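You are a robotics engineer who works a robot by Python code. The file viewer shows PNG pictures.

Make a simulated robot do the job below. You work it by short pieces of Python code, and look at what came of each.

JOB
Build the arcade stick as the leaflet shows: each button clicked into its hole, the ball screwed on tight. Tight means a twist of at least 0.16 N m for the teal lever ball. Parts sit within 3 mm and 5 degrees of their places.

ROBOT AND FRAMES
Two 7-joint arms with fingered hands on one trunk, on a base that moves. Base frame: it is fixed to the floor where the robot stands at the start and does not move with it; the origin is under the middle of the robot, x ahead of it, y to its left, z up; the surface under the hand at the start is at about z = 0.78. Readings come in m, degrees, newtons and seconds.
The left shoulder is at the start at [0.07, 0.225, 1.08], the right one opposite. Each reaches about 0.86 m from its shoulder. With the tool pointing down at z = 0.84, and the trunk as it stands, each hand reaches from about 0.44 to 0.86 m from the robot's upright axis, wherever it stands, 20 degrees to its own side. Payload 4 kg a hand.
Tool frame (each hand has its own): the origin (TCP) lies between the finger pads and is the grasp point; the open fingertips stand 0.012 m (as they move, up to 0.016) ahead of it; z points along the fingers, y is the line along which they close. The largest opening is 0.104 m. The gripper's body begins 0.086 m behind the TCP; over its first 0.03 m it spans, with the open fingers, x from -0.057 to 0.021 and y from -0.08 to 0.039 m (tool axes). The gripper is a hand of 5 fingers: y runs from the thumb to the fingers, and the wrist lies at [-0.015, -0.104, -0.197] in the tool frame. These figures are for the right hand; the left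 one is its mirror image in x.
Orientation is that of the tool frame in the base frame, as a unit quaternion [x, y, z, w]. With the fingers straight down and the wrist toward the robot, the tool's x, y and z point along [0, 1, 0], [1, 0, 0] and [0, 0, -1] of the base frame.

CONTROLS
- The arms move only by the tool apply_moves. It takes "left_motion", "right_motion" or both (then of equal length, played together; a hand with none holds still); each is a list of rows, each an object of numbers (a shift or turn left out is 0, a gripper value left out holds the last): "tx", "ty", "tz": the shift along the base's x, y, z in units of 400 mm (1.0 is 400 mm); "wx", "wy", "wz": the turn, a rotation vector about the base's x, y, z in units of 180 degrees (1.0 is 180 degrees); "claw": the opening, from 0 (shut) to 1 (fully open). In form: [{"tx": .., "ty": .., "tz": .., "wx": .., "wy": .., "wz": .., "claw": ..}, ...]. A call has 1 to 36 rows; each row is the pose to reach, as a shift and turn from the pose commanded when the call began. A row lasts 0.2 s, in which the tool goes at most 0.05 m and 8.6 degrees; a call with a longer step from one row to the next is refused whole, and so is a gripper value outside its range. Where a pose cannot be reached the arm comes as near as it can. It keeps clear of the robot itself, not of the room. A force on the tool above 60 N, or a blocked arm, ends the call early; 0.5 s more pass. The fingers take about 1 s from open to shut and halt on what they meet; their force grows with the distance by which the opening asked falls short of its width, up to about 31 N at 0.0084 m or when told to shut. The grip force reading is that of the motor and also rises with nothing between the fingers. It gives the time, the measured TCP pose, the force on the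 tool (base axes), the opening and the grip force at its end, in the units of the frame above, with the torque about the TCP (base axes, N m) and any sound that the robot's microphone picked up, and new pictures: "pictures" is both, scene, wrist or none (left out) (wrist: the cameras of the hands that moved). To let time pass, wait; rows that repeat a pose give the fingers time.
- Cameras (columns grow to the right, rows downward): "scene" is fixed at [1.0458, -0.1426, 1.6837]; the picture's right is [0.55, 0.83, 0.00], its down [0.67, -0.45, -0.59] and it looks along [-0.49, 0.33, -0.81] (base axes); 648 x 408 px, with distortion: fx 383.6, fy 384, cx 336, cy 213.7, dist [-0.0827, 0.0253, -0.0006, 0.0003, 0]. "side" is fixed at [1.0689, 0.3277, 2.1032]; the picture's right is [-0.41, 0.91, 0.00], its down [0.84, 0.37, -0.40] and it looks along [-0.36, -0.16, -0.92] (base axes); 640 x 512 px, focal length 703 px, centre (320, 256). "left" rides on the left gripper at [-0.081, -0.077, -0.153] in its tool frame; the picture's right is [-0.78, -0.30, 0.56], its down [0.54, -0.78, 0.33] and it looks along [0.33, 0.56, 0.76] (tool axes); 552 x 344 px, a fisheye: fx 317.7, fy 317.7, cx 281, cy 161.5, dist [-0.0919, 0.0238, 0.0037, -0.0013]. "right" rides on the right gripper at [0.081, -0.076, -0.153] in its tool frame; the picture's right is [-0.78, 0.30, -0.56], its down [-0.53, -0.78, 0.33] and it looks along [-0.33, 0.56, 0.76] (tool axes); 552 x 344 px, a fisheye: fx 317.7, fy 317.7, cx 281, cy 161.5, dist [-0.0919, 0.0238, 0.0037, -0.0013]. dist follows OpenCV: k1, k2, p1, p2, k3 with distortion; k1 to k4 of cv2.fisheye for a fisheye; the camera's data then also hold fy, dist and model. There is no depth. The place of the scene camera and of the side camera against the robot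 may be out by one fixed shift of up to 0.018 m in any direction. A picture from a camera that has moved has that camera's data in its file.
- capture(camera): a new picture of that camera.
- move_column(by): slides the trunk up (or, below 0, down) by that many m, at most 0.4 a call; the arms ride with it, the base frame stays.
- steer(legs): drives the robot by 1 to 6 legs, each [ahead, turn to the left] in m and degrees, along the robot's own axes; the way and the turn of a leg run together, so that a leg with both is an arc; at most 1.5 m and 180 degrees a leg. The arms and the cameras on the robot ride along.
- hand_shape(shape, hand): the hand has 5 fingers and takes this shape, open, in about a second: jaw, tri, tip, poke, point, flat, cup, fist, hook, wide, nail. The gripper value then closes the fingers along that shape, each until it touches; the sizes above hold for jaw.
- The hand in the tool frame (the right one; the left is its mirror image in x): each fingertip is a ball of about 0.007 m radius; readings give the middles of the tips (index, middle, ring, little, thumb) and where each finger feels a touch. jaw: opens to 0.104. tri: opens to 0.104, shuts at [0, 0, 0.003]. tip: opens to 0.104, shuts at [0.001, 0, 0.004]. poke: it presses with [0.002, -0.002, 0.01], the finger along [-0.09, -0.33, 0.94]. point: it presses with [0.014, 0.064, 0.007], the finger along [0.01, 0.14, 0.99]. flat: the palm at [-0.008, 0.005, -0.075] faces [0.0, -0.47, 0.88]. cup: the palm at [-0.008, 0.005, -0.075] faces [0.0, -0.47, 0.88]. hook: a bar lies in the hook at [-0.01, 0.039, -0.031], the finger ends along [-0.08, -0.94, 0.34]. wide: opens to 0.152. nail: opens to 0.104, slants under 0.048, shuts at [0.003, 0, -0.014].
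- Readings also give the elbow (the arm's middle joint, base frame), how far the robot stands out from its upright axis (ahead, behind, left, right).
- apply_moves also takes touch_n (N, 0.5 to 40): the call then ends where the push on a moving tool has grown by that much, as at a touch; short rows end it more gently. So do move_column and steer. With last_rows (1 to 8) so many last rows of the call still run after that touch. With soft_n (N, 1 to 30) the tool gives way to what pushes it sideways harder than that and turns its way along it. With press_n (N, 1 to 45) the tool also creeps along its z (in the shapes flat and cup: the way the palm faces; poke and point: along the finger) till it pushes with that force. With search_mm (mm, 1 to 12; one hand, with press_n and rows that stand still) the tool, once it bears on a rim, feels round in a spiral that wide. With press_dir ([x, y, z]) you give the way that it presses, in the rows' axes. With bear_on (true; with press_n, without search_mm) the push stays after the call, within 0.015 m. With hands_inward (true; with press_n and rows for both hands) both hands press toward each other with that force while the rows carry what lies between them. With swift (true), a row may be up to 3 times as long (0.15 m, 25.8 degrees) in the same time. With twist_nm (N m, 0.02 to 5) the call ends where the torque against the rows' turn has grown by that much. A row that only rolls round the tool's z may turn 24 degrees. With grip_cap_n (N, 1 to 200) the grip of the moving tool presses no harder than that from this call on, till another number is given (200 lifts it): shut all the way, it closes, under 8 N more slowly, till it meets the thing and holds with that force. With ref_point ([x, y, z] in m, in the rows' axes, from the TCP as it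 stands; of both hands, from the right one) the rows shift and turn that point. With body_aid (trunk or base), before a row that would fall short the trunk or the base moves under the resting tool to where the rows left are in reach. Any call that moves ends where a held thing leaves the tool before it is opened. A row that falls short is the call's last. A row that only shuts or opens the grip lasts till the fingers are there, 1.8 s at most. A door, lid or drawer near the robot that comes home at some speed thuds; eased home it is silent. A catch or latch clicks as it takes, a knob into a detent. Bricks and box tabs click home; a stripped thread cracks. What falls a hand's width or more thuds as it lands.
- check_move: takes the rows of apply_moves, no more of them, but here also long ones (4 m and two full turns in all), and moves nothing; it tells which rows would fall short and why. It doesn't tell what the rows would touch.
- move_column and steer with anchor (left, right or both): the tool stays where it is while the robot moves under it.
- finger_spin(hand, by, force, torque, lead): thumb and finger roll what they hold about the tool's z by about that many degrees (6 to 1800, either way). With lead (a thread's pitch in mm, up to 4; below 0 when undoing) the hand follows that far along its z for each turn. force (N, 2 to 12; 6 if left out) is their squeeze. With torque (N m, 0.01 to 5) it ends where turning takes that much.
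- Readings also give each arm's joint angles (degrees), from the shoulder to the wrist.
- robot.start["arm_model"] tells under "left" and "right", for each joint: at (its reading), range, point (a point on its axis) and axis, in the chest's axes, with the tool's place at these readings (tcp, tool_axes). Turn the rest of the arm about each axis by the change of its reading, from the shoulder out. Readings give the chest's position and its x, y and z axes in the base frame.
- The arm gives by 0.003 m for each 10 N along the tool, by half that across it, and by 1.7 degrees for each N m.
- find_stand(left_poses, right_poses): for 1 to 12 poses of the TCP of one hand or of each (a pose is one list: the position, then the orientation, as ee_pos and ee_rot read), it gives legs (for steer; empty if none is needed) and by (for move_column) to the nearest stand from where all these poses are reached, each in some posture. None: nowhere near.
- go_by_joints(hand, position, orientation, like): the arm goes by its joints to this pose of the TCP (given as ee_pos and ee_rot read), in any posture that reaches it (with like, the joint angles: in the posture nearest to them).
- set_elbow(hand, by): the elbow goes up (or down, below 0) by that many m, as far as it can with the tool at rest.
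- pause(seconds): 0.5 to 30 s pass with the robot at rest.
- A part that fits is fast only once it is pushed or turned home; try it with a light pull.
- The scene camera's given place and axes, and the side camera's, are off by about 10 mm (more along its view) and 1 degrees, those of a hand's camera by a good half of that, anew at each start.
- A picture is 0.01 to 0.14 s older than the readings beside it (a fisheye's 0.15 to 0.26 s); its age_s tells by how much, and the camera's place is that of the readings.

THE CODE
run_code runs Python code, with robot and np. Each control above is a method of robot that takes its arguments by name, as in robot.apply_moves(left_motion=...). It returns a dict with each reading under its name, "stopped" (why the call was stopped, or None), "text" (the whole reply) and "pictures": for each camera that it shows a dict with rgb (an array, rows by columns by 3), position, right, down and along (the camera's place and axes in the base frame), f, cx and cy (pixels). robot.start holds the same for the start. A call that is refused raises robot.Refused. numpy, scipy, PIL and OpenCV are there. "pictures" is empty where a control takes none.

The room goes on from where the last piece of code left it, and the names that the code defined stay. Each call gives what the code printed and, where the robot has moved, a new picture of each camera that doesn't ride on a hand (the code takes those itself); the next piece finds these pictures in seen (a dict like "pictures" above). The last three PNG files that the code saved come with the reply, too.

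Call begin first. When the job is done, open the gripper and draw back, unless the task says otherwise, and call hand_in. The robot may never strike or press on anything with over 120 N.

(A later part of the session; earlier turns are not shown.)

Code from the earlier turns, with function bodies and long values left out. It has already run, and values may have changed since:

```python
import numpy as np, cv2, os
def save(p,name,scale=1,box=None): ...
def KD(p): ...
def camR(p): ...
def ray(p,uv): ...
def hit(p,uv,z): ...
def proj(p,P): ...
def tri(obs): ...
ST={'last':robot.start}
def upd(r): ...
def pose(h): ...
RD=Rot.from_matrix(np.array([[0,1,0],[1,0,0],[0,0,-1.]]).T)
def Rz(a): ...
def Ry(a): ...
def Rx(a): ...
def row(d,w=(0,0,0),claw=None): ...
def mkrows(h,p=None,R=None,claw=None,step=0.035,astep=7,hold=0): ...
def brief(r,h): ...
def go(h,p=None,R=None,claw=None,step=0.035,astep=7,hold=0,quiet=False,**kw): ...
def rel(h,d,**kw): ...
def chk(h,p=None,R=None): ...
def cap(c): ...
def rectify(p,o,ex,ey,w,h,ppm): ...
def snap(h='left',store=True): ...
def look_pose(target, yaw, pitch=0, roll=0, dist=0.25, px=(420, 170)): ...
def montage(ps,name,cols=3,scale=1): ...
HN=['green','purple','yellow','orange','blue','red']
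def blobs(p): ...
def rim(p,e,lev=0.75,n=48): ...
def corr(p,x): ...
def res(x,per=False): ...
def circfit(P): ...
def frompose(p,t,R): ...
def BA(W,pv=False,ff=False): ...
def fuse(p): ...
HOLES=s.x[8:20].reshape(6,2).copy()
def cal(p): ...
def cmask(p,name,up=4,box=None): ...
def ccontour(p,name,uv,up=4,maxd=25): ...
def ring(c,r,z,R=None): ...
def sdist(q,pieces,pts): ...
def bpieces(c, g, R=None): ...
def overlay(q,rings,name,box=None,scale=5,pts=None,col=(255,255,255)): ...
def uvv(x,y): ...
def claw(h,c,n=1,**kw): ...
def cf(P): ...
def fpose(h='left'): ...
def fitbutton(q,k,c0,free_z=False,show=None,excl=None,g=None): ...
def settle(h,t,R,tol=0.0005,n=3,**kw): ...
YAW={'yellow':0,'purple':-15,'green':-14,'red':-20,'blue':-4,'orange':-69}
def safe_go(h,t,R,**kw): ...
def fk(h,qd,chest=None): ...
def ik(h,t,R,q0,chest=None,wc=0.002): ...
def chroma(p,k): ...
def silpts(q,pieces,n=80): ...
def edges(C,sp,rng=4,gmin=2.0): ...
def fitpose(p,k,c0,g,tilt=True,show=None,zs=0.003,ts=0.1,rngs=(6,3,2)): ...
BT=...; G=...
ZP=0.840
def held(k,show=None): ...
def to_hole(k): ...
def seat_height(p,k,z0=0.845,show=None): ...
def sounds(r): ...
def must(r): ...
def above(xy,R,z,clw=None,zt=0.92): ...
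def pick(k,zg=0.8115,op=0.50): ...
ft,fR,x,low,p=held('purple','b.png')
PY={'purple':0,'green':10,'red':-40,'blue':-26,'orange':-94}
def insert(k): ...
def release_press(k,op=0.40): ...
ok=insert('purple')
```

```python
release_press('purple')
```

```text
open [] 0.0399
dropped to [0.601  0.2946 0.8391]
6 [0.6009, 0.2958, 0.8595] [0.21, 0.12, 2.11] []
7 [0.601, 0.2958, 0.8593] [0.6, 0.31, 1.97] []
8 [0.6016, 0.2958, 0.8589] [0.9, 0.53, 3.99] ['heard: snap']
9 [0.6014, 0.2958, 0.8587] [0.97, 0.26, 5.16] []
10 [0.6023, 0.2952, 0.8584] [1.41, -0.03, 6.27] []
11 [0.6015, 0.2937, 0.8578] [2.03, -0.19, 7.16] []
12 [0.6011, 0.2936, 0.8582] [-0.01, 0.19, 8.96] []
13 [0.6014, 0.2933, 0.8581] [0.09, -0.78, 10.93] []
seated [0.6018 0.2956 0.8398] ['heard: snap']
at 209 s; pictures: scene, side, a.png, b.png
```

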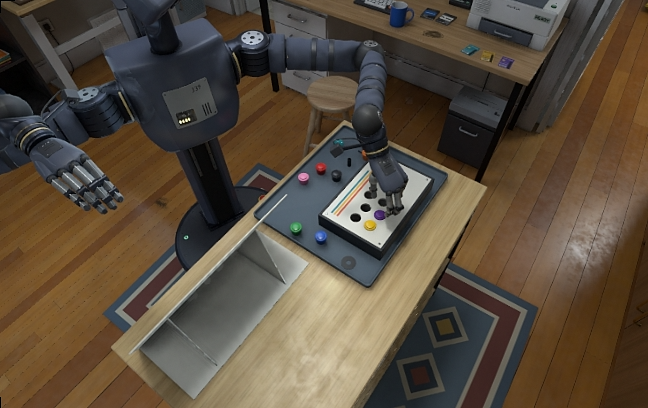

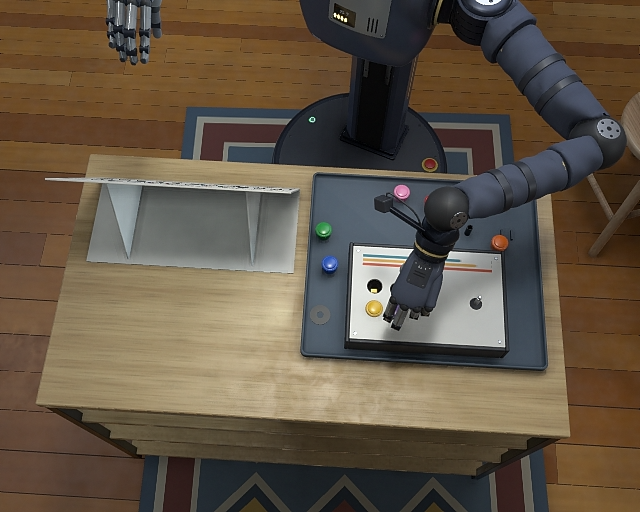

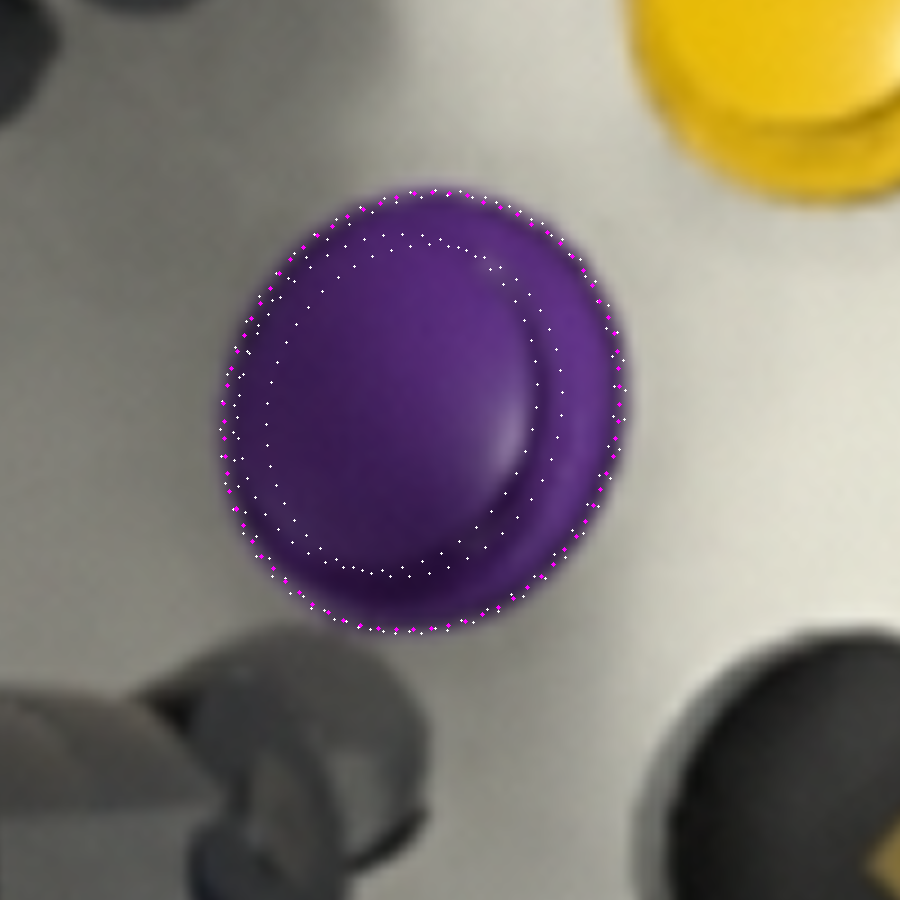

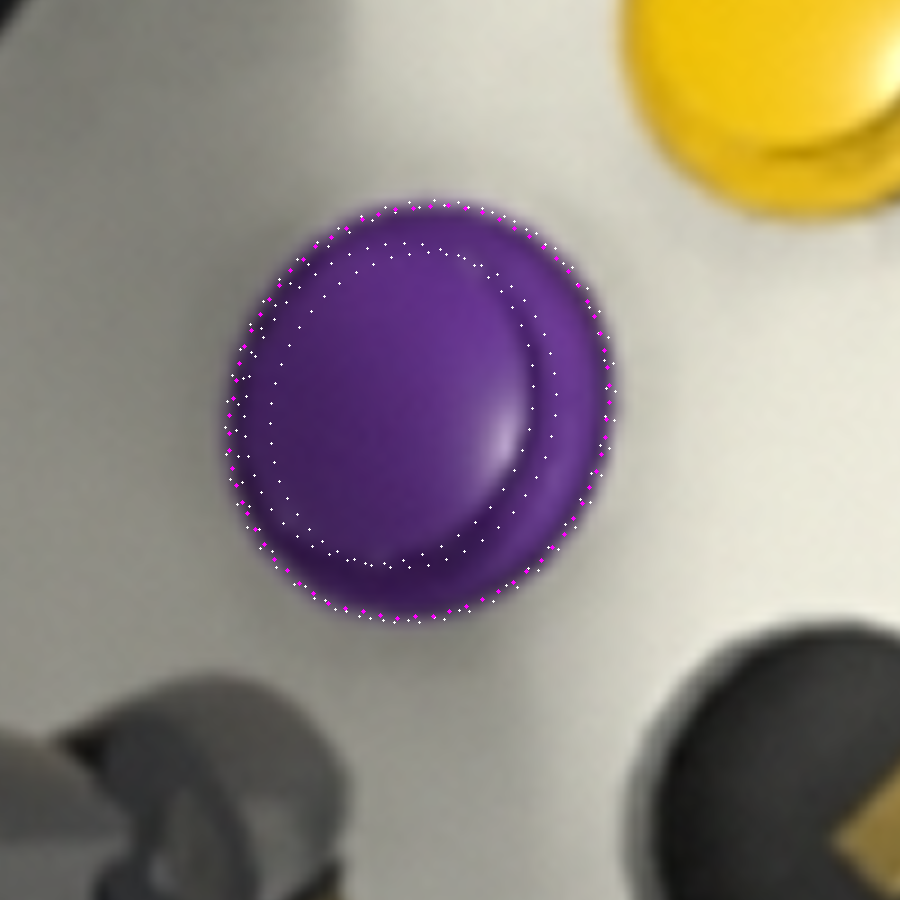

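```python
def holes_now(p):
    q=cal(p); out={}
    g=cv2.cvtColor(p['rgb'],cv2.COLOR_RGB2GRAY)
    for j,k in enumerate(HN):
        P=ring(np.r_[HOLES[j],0],0.0151,ZP); uv=proj(q,P)
        if uv.min()<8 or uv[:,0].max()>544 or uv[:,1].max()>336: continue
        e=cv2.fitEllipse(uv.astype(np.float32)); pts=rim(p,e,0.8)
        if len(pts)<40: continue
        Pw=hit(q,pts,ZP); c,rr=circfit(Pw); sd=np.std(np.linalg.norm(Pw[:,:2]-c,axis=1))
        if abs(rr-0.0151)<0.0006 and sd<0.0004: out[k]=(c-HOLES[j])*1000
    return out
for t in [(0.58,0.33,0.92),(0.56,0.32,0.90)]:
    must(safe_go('left',t,RD,quiet=True,hold=1)); ft,fR,p=fpose(); print(holes_now(p))
pick('green')
ft,fR,x,low,p=held('green','b.png')
```

```text
{'green': array([-0.0716, -0.9378]), 'orange': array([ 0.1055, -0.8552]), 'blue': array([ 0.0091, -0.6617]), 'red': array([-0.0046, -0.4852])}
{'green': array([ 0.4693, -0.5969]), 'orange': array([ 0.6346, -0.462 ]), 'blue': array([ 0.4982, -0.2458]), 'red': array([ 0.3611, -0.0301])}
seen off by [-0.263   0.0691  0.0129] [82.2, 43.0, -85.6, 124.2, 50.5, -78.4, 69.8]
[0.27, -0.29, 0.03] None
left t 222.4 pos [0.489  0.0938 0.8126] rot [ 0.788  0.616 -0.001 -0.001] F [0.1, 0.3, 0.5] M [-0.02, 0.05, -0.03] w 0.0235 gf 5.6 stopped None
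   > left_mean force: [0.26, 0.26, -0.07]
   > left_touch: [[-0.0074, 0.0132, 0.0017], [0.0064, 0.0128, 0.0012], -, -, [-0.0002, -0.0178, 0.0002]]
   > right_mean force: [-0.1, -0.06, -0.01]
   > left joints allow a turn about the tool's z of: [220.0, -110.0]
0.0227 [[-0.007, 0.0137, 0.0019], [0.0071, 0.0124, 0.0013], None, None, [-0.0012, -0.0171, -0.0012]]
green top in tool [-0.0001  0.0009 -0.0025] tilt [-3.292   9.4713] low [0.487  0.0926 0.8803] tcp [0.4893 0.094  0.8965]
at 225 s; pictures: scene, side, a.png, b.png
```

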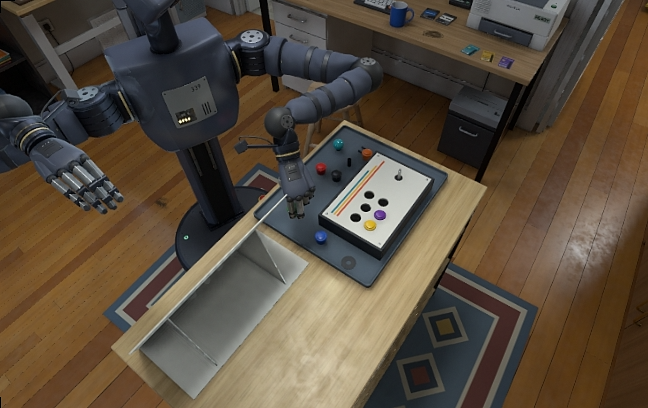

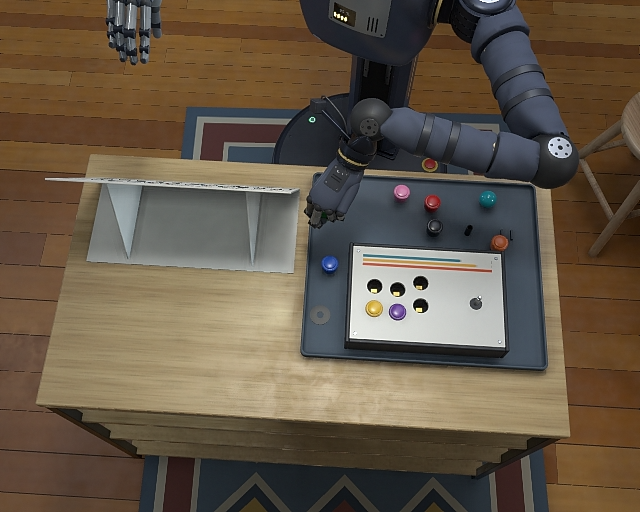

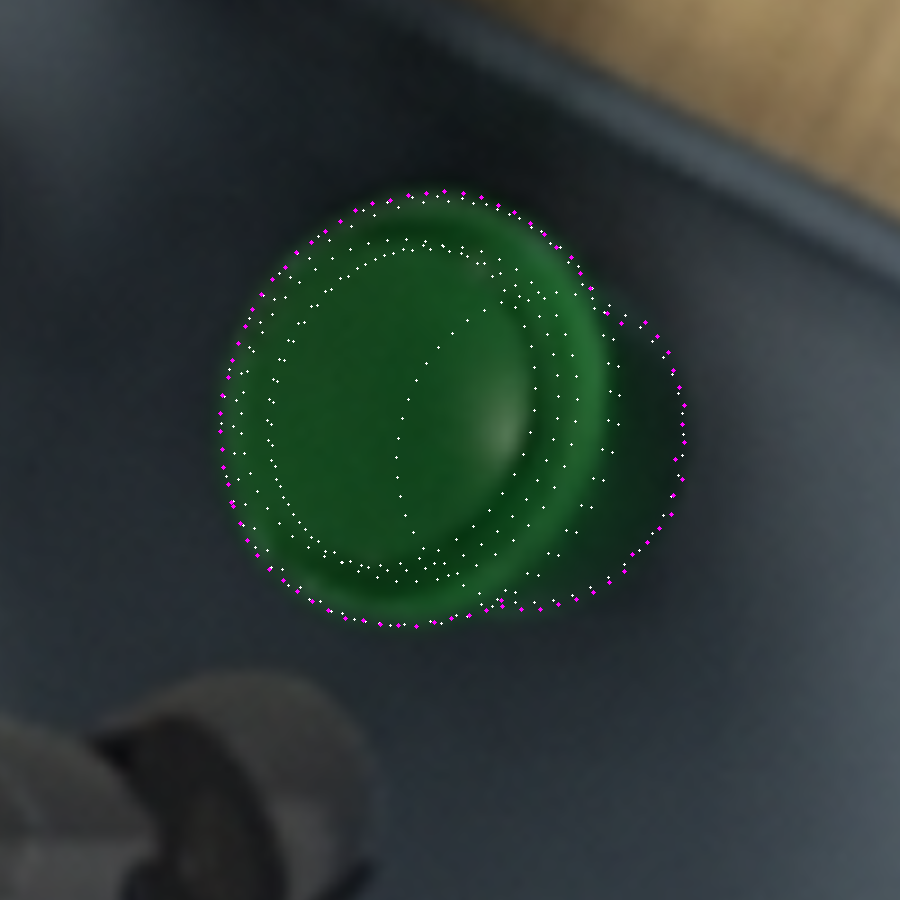

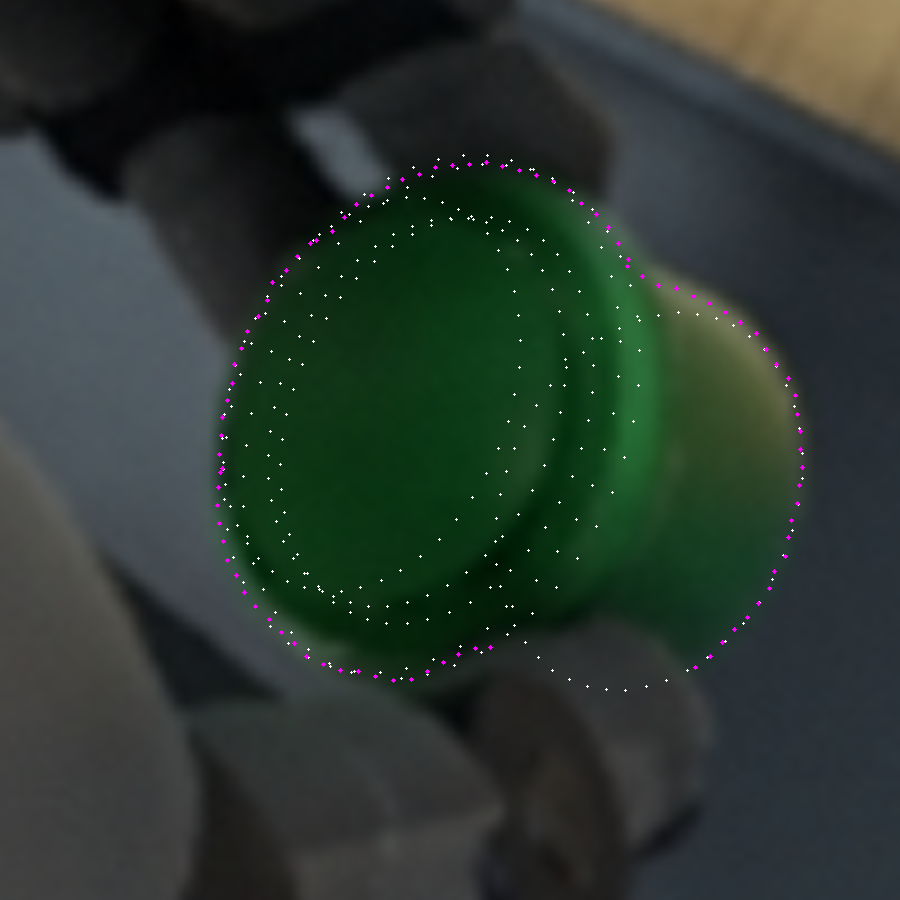

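```python
must(safe_go('left',[0.53,0.22,0.91],None,quiet=True))
R=Rz(PY['green'])*RD
must(safe_go('left',np.r_[HOLES[0],0.895],R,hold=1,quiet=True))
ft,fR,x,low,p=held('green','b.png'); print(ST['last']['left_touch'])
uv=proj(cal(p),x[:3]); save(p,'l.png',9,(uv[0]-45,uv[1]-45,uv[0]+55,uv[1]+55))
```

```text
green top in tool [-0.0005 -0.0001 -0.0018] tilt [-1.7338  2.0549] low [0.569  0.3299 0.8795] tcp [0.5697 0.331  0.8967]
[[-0.0067, 0.0141, 0.002], [0.0071, 0.013, 0.0016], None, None, [-0.0021, -0.0171, -0.0007]]
at 228 s; pictures: scene, side, b.png, l.png
```

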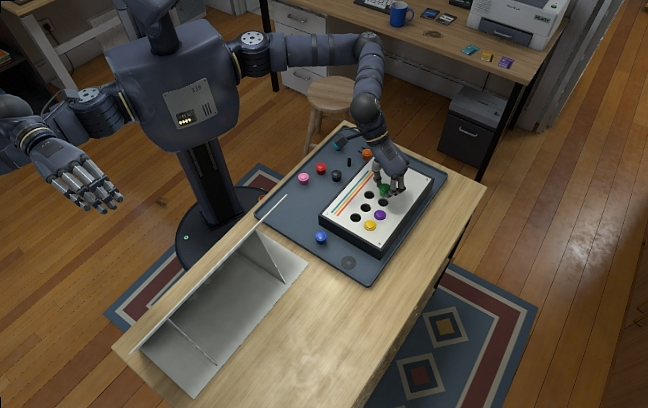

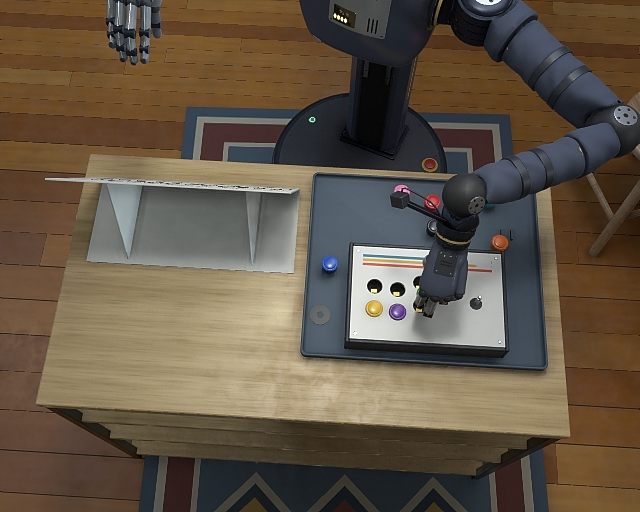

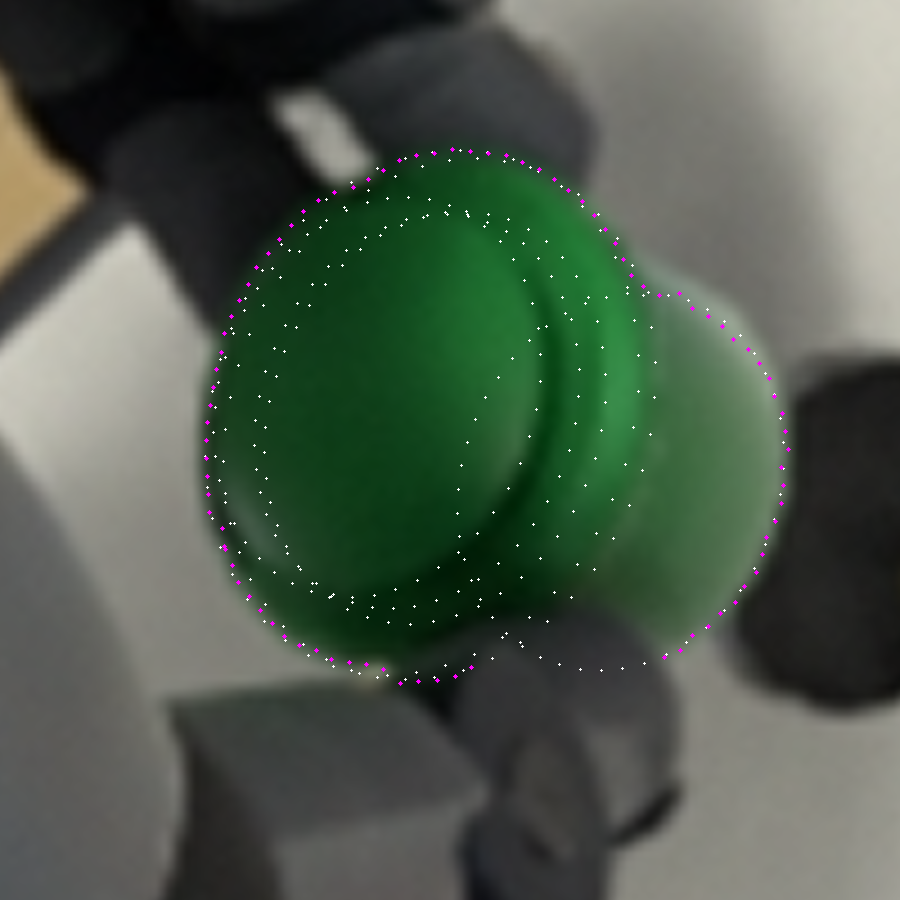

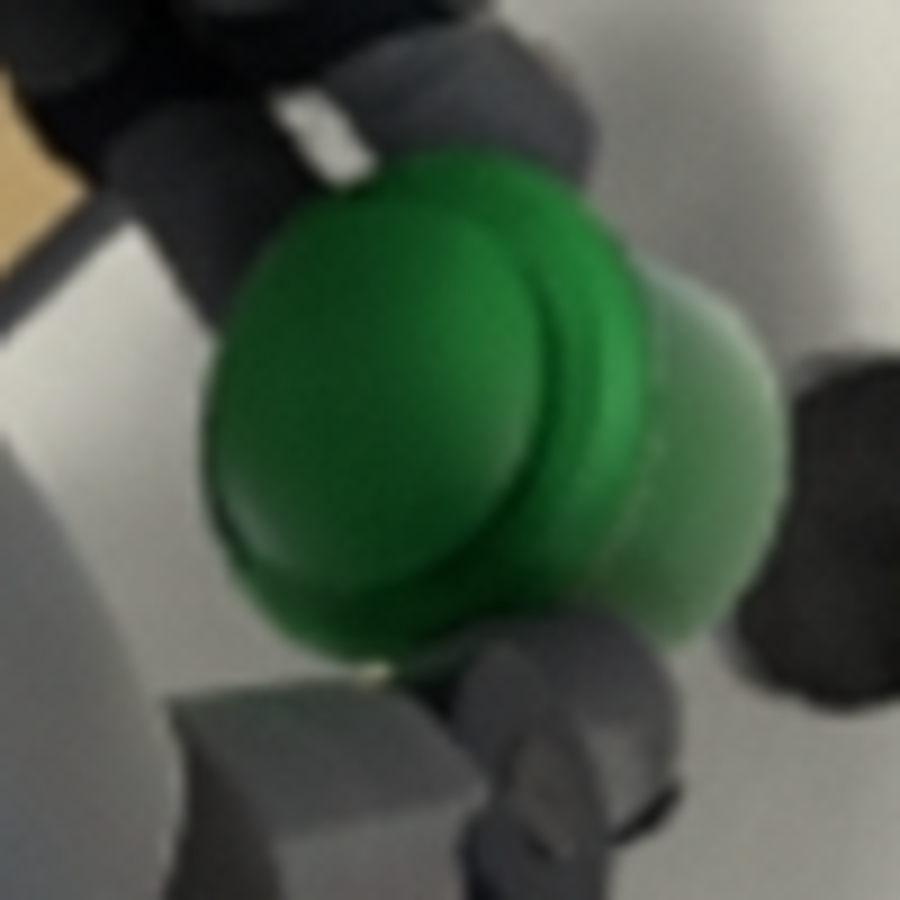

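```python
ok=insert('green'); print(ok)
if ok: release_press('green')
```

```text
green top in tool [-0.0004 -0.     -0.0015] tilt [-1.6744  3.7455] low [0.57   0.3285 0.8828] tcp [0.5712 0.3294 0.9002]
green top in tool [-0.0004 -0.0002 -0.0018] tilt [-2.3233  3.0092] low [0.5714 0.3289 0.856 ] tcp [0.5726 0.3302 0.8731]
err mm [-1.4216  0.7743]
green top in tool [-0.0002 -0.0003 -0.0022] tilt [-2.147   2.9293] low [0.5696 0.3292 0.8549] tcp [0.5708 0.3301 0.8716]
err mm [0.4239 0.4733]
left t 234.6 pos [0.5712 0.3322 0.8531] rot [0.643 0.766 0.    0.   ] F [0.7, -0.4, 0.0] M [0.0, 0.04, 0.0] w 0.0229 gf 7.8 stopped None
   > left_mean force: [0.4, -1.01, 0.41]
   > left_touch: [[-0.0068, 0.0136, 0.002], [0.0068, 0.0125, 0.0026], -, -, [0.0004, -0.0168, -0.0007]]
   > right_mean force: [0.02, -0.26, -0.15]
   > left joints allow a turn about the tool's z of: [190.0, -140.0]
[0.5715 0.3315 0.853 ] [1.73, -0.93, -0.23]
True
open [] 0.0426
dropped to [0.5712 0.331  0.8403]
6 [0.5699, 0.3293, 0.8589] [0.41, -0.15, 1.55] []
7 [0.5702, 0.3291, 0.8587] [0.57, -0.15, 3.33] ['heard: snap']
8 [0.5716, 0.3303, 0.8581] [0.69, -0.45, 5.25] []
9 [0.5714, 0.3302, 0.8612] [2.2, -1.0, 5.48] []
12 [0.5714, 0.329, 0.8592] [-0.04, 0.62, 1.96] []
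13 [0.5719, 0.3292, 0.859] [-0.17, 0.74, 3.65] []
14 [0.5717, 0.3286, 0.8593] [-0.04, 0.41, 5.21] []
15 [0.5714, 0.3296, 0.8595] [0.3, -0.52, 6.54] []
16 [0.5712, 0.3275, 0.8589] [-0.61, -0.17, 7.86] []
17 [0.571, 0.3274, 0.8592] [-0.42, 0.49, 7.98] []
18 [0.5711, 0.3273, 0.8591] [-1.11, -0.36, 11.27] []
seated [0.5709 0.3312 0.8409] ['heard: snap']
at 262 s; pictures: scene, side, l.png, a.png, b.png
```

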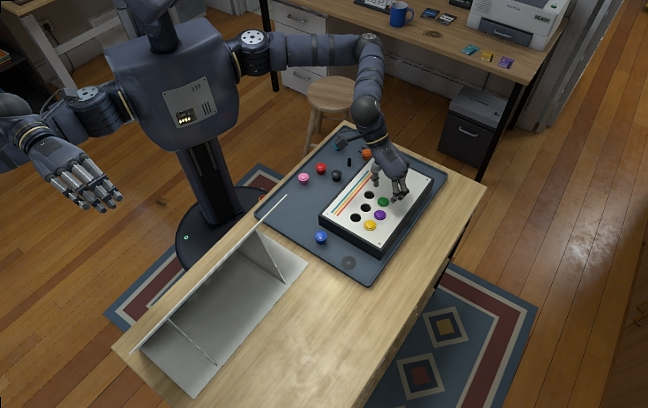

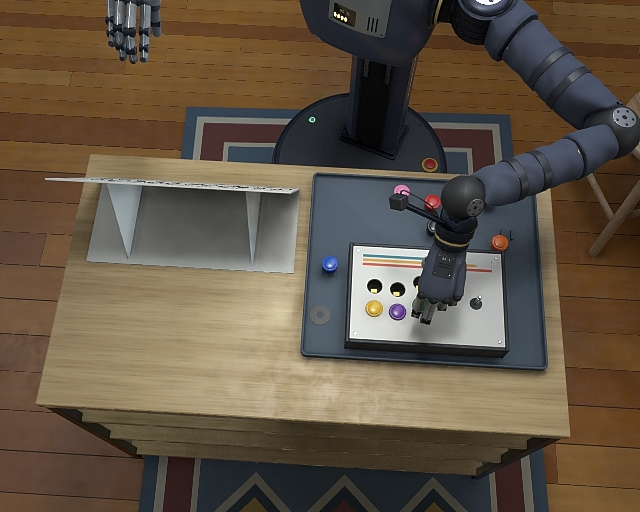

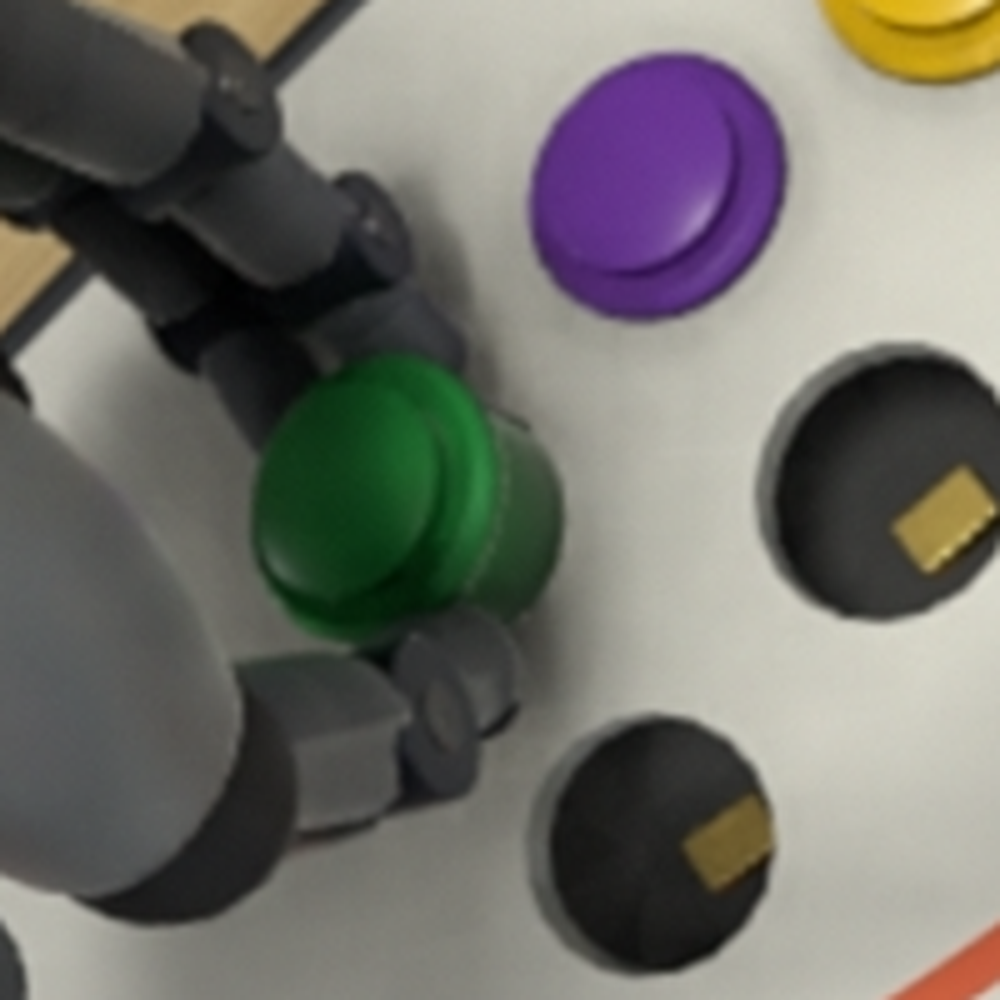

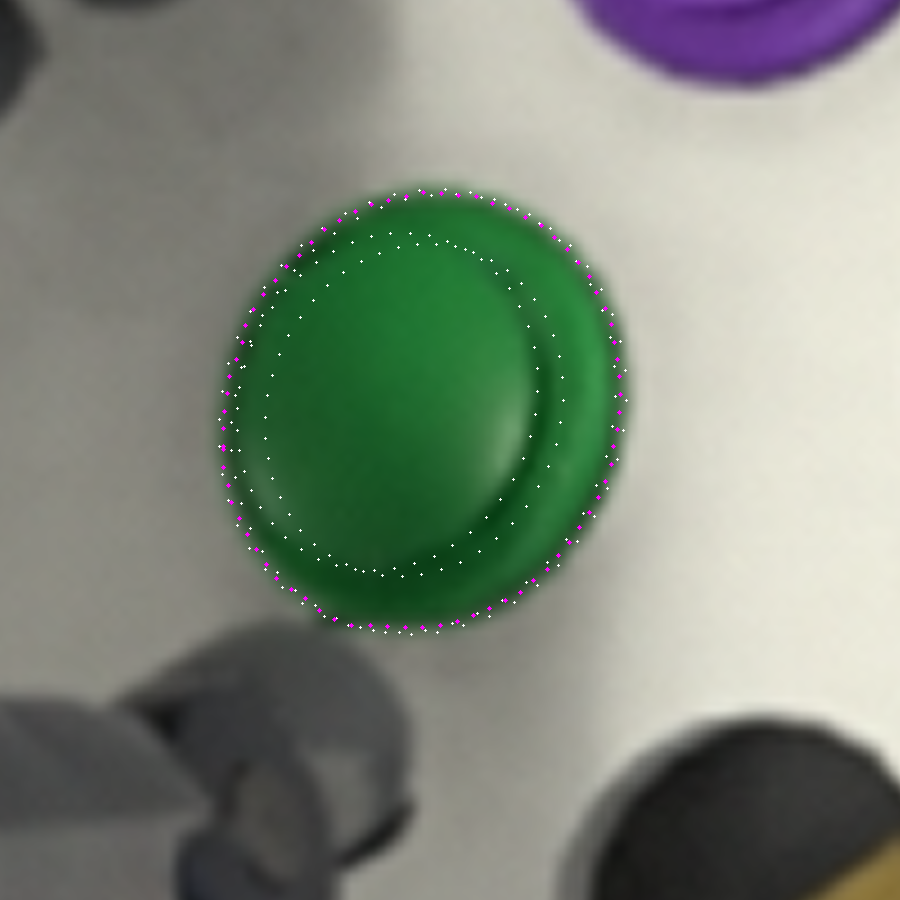

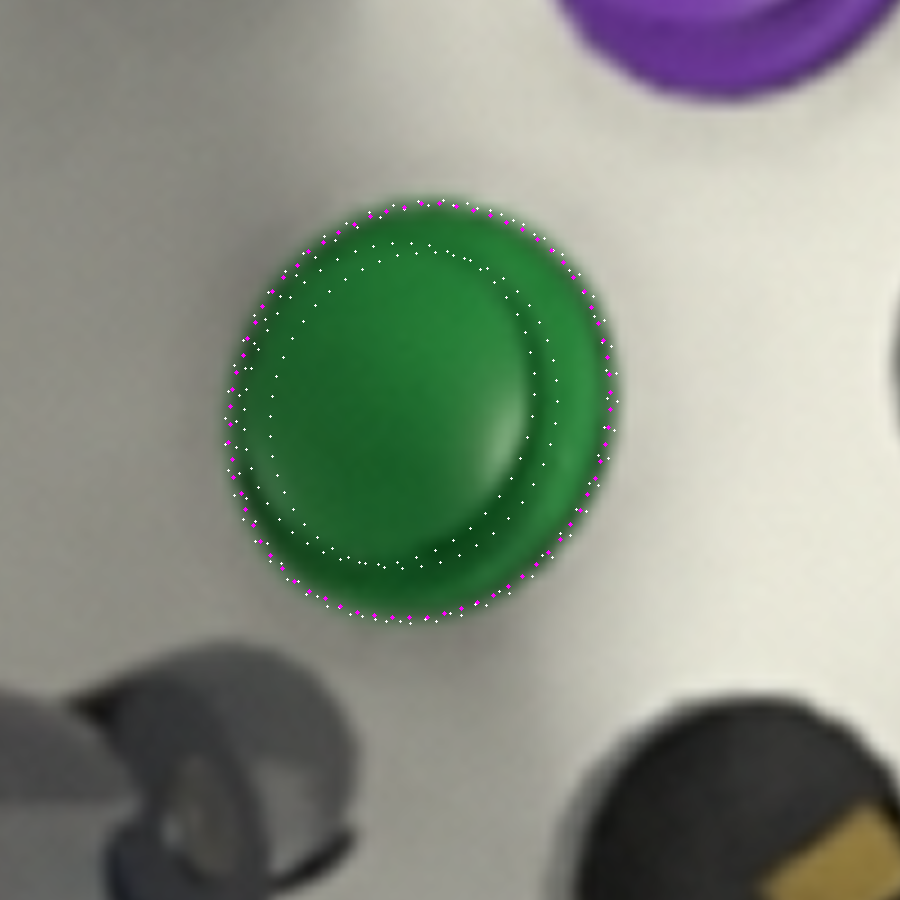

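```python
for k,ys in [('red',(-40,-50,-60,-70)),('orange',(-70,-90))]:
  for y in ys:
    for z in(0.81,0.92):
        qq,e,mg=ik('left',np.r_[BT[k][:2],z],Rz(y)*RD,np.array((70,70,-70,120,80,-70,20.))); print(k,y,z,qq.round(0),round(e,4),round(mg),fk('left',qq)[2][3].round(2))
print(ST['last']['left_joint angles'])
for y in(-50,-60): chk('left',np.r_[BT['red'][:2],0.92],Rz(y)*RD)
```

```text
red -40 0.81 [ 27. 100. -50. 143.  68. -33.  15.] 0.0004 1 [0.06 0.55 1.12]
red -40 0.92 [ 60. 101. -52. 144.  97. -53.   5.] 0.0004 0 [0.03 0.55 1.11]
red -50 0.81 [ 29.  99. -50. 139.  84. -34.  -8.] 0.0003 5 [0.06 0.55 1.11]
red -50 0.92 [ 63. 100. -55. 140. 105. -55. -10.] 0.0003 4 [0.04 0.55 1.11]
red -60 0.81 [ 34.  96. -53. 136.  97. -39. -27.] 0.0002 8 [0.07 0.55 1.1 ]
red -60 0.92 [ 64.  97. -56. 137. 112. -58. -23.] 0.0002 7 [0.05 0.55 1.1 ]
red -70 0.81 [ 34.  93. -51. 132. 105. -45. -42.] 0.0002 12 [0.08 0.56 1.09]
red -70 0.92 [ 61.  95. -53. 133. 117. -63. -35.] 0.0002 11 [0.07 0.56 1.09]
orange -70 0.81 [ 61.  98. -77. 106. 127. -60. -77.] 0.0001 37 [0.05 0.55 1.09]
orange -70 0.92 [ 72.  99. -67. 107. 127. -77. -65.] 0.0001 37 [0.04 0.55 1.1 ]
orange -90 0.81 [ 40.  92. -53. 100. 127. -74. -92.] 0.0001 37 [0.08 0.56 1.08]
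orange -90 0.92 [ 37.  94. -33. 100. 131. -88. -81.] 0.0001 27 [0.08 0.56 1.1 ]
[82.5, 65.8, -79.2, 108.1, 58.3, -72.0, 55.5]
every row is in reach
left fingertips at the last pose, as now bent (base frame): [[0.352, 0.239, 0.915], [0.365, 0.25, 0.915], [0.353, 0.291, 0.974], [0.36, 0.3, 0.981], [0.316, 0.296, 0.916]]
every row is in reach
left fingertips at the last pose, as now bent (base frame): [[0.347, 0.237, 0.915], [0.361, 0.245, 0.915], [0.356, 0.288, 0.974], [0.365, 0.295, 0.981], [0.321, 0.299, 0.916]]
at 262 s; pictures: scene, side
```

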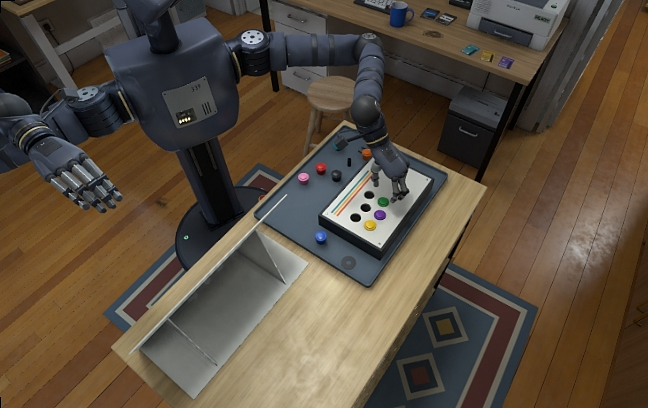

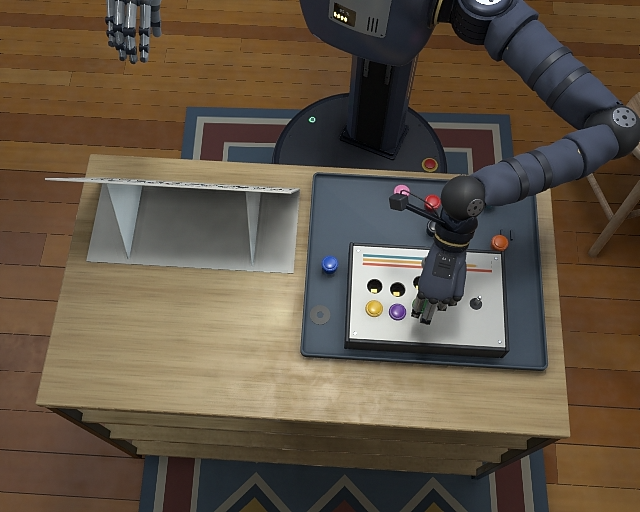

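```python
YAW['red']=-55
pick('red')
ok=insert('red'); print(ok)
```

```text
seen off by [ 0.5425 -0.1455  0.0007] [74.4, 97.5, -80.5, 138.9, 97.4, -49.0, -17.8]
[0.52, 0.03, -0.33] None
left t 274.5 pos [0.3394 0.2682 0.8121] rot [ 0.954  0.3   -0.001 -0.002] F [0.9, -0.1, -0.3] M [0.0, 0.02, 0.0] w 0.0257 gf 8.0 stopped None
   > left_mean force: [-0.29, 0.08, -0.25]
   > left_touch: [[-0.0055, 0.0152, 0.0012], [0.0067, 0.0153, 0.0021], -, -, [-0.0004, -0.0148, 0.0005]]
   > right_mean force: [-0.09, -0.1, 0.36]
   > left joints allow a turn about the tool's z of: [200.0, -20.0]
0.0257 [[-0.0062, 0.0145, 0.0009], [0.008, 0.0139, 0.0019], None, None, [0.0015, -0.0151, -0.0002]]
red top in tool [ 0.0022  0.002  -0.0015] tilt [-1.8243  1.875 ] low [0.5739 0.2342 0.8819] tcp [0.5716 0.2344 0.8994]
red top in tool [ 0.0018  0.0018 -0.0023] tilt [-0.7915  2.5646] low [0.5682 0.2361 0.8545] tcp [0.5666 0.2361 0.8712]
err mm [ 1.1675 -0.3933]
red top in tool [ 0.002   0.0017 -0.0025] tilt [-1.2376  2.5387] low [0.5681 0.2355 0.8545] tcp [0.5664 0.2355 0.8709]
err mm [1.3082 0.1393]
left t 284.4 pos [0.5684 0.236  0.8535] rot [ 0.905  0.425  0.002 -0.001] F [-1.2, -0.3, 0.1] M [-0.01, -0.03, 0.02] w 0.0259 gf 8.5 stopped None
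   > left_mean force: [-0.3, -0.12, -0.01]
   > left_touch: [[-0.0057, 0.0149, 0.0015], [0.0053, 0.0159, 0.002], -, -, [0.0002, -0.0153, -0.0001]]
   > right_mean force: [-0.05, 0.24, -0.33]
   > left joints allow a turn about the tool's z of: [160.0, -170.0]
[0.568  0.2361 0.8541] [0.13, -0.26, -0.18]
True
at 285 s; pictures: scene, side, a.png, b.png, l.png
```

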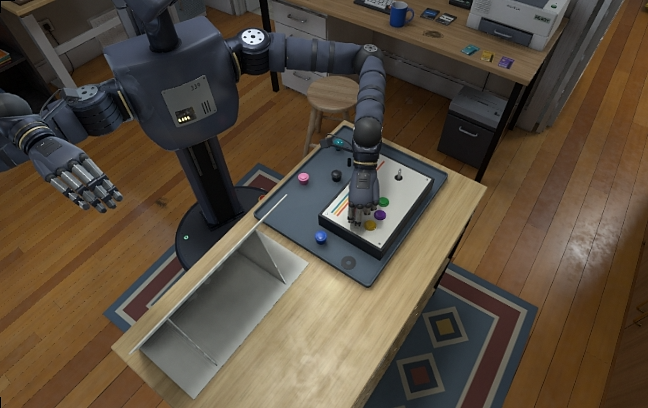

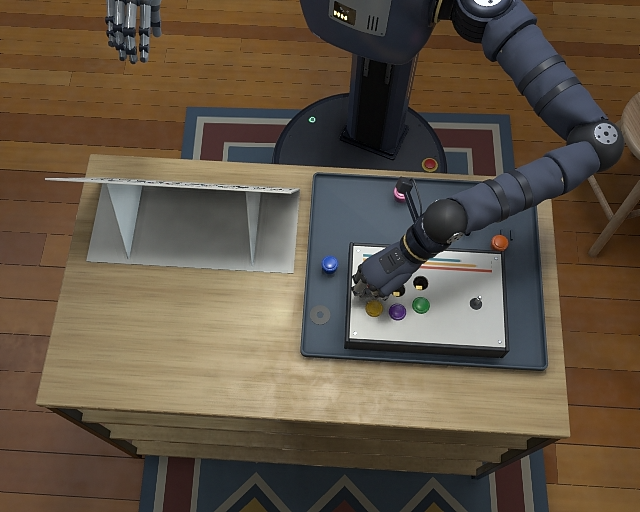

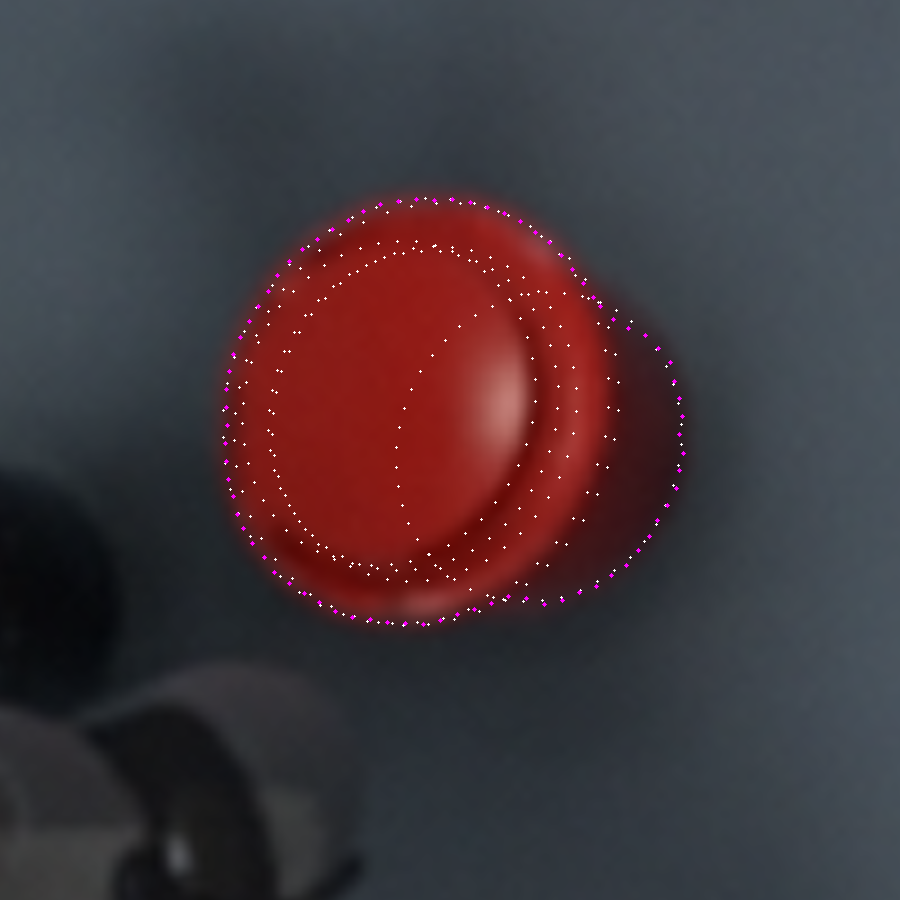

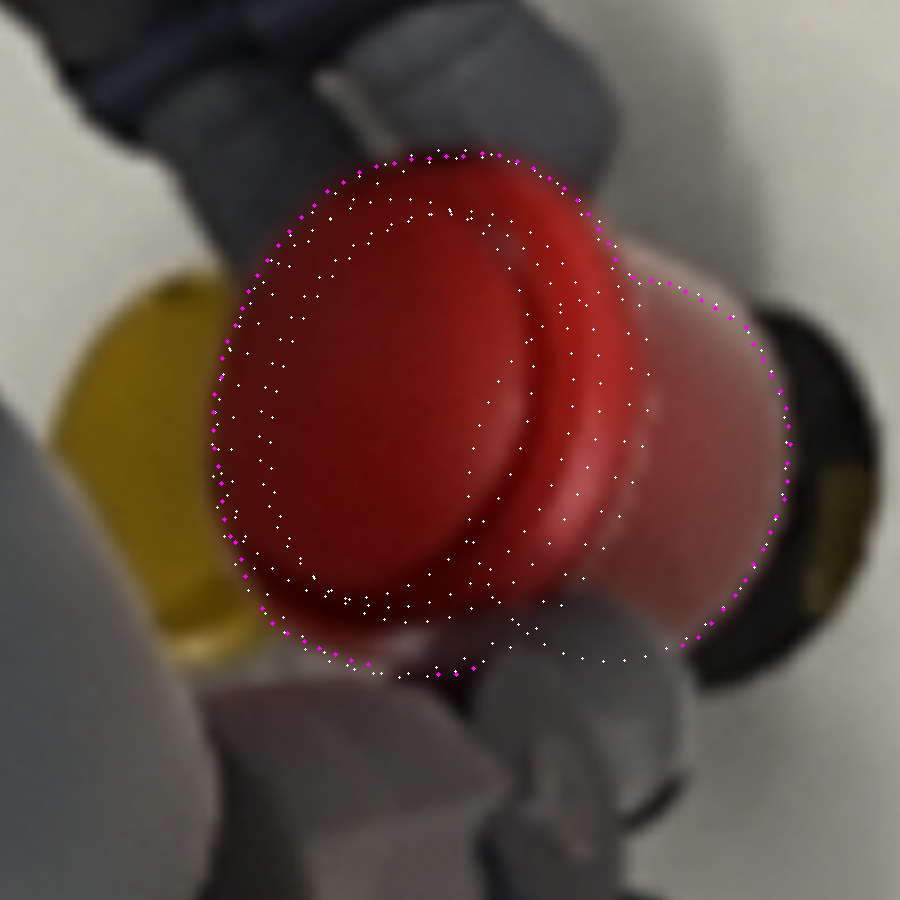

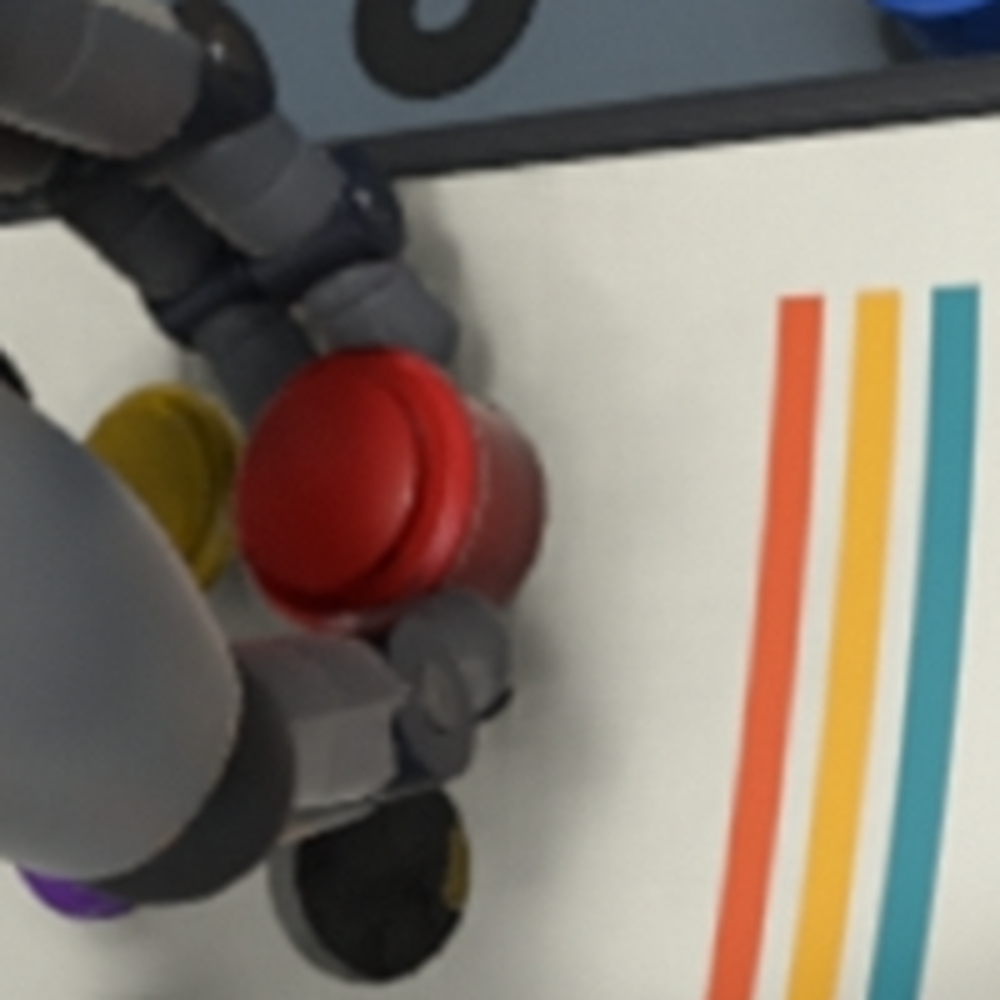

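```python
h=release_press('red')
assert h
pick('blue',op=0.46)
ft,fR,x,low,p=held('blue','b.png')
```

```text
open [] 0.0414
dropped to [0.5731 0.2353 0.8383]
7 [0.5697, 0.2343, 0.859] [1.16, 0.69, 3.6] []
8 [0.5696, 0.2347, 0.8589] [0.23, 1.14, 5.18] ['heard: snap']
9 [0.5694, 0.2346, 0.8591] [0.32, 0.68, 7.26] []
10 [0.5698, 0.2347, 0.859] [0.58, 1.31, 8.55] []
11 [0.5698, 0.2345, 0.859] [-0.58, 1.06, 9.98] []
12 [0.5693, 0.235, 0.859] [-0.71, 1.68, 11.44] []
seated [0.5724 0.236  0.8379] ['heard: snap']
seen off by [0.7    0.4343 1.8364] [81.8, 44.2, -84.9, 114.1, 49.9, -76.7, 69.0]
[0.14, 0.02, -0.08] None
left t 317.5 pos [0.5519 0.1332 0.8106] rot [0.733 0.68  0.001 0.002] F [-0.4, -0.4, 0.6] M [-0.03, 0.0, -0.01] w 0.0247 gf 8.0 stopped None
   > left_mean force: [0.04, 0.04, -0.13]
   > left_touch: [[-0.0062, 0.0142, 0.0011], [0.0072, 0.0159, 0.0002], -, -, [-0.0006, -0.0147, -0.0013]]
   > right_mean force: [0.22, 0.26, 0.04]
   > left joints allow a turn about the tool's z of: [210.0, -120.0]
0.0231 [[-0.0068, 0.0133, 0.0009], [0.0077, 0.0143, 0.001], None, None, [0.0003, -0.0156, -0.0013]]
blue top in tool [ 0.0027  0.0014 -0.0033] tilt [-2.0915  7.8338] low [0.5498 0.1328 0.8801] tcp [0.5508 0.1309 0.8956]
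at 320 s; pictures: scene, side, a.png, b.png
```

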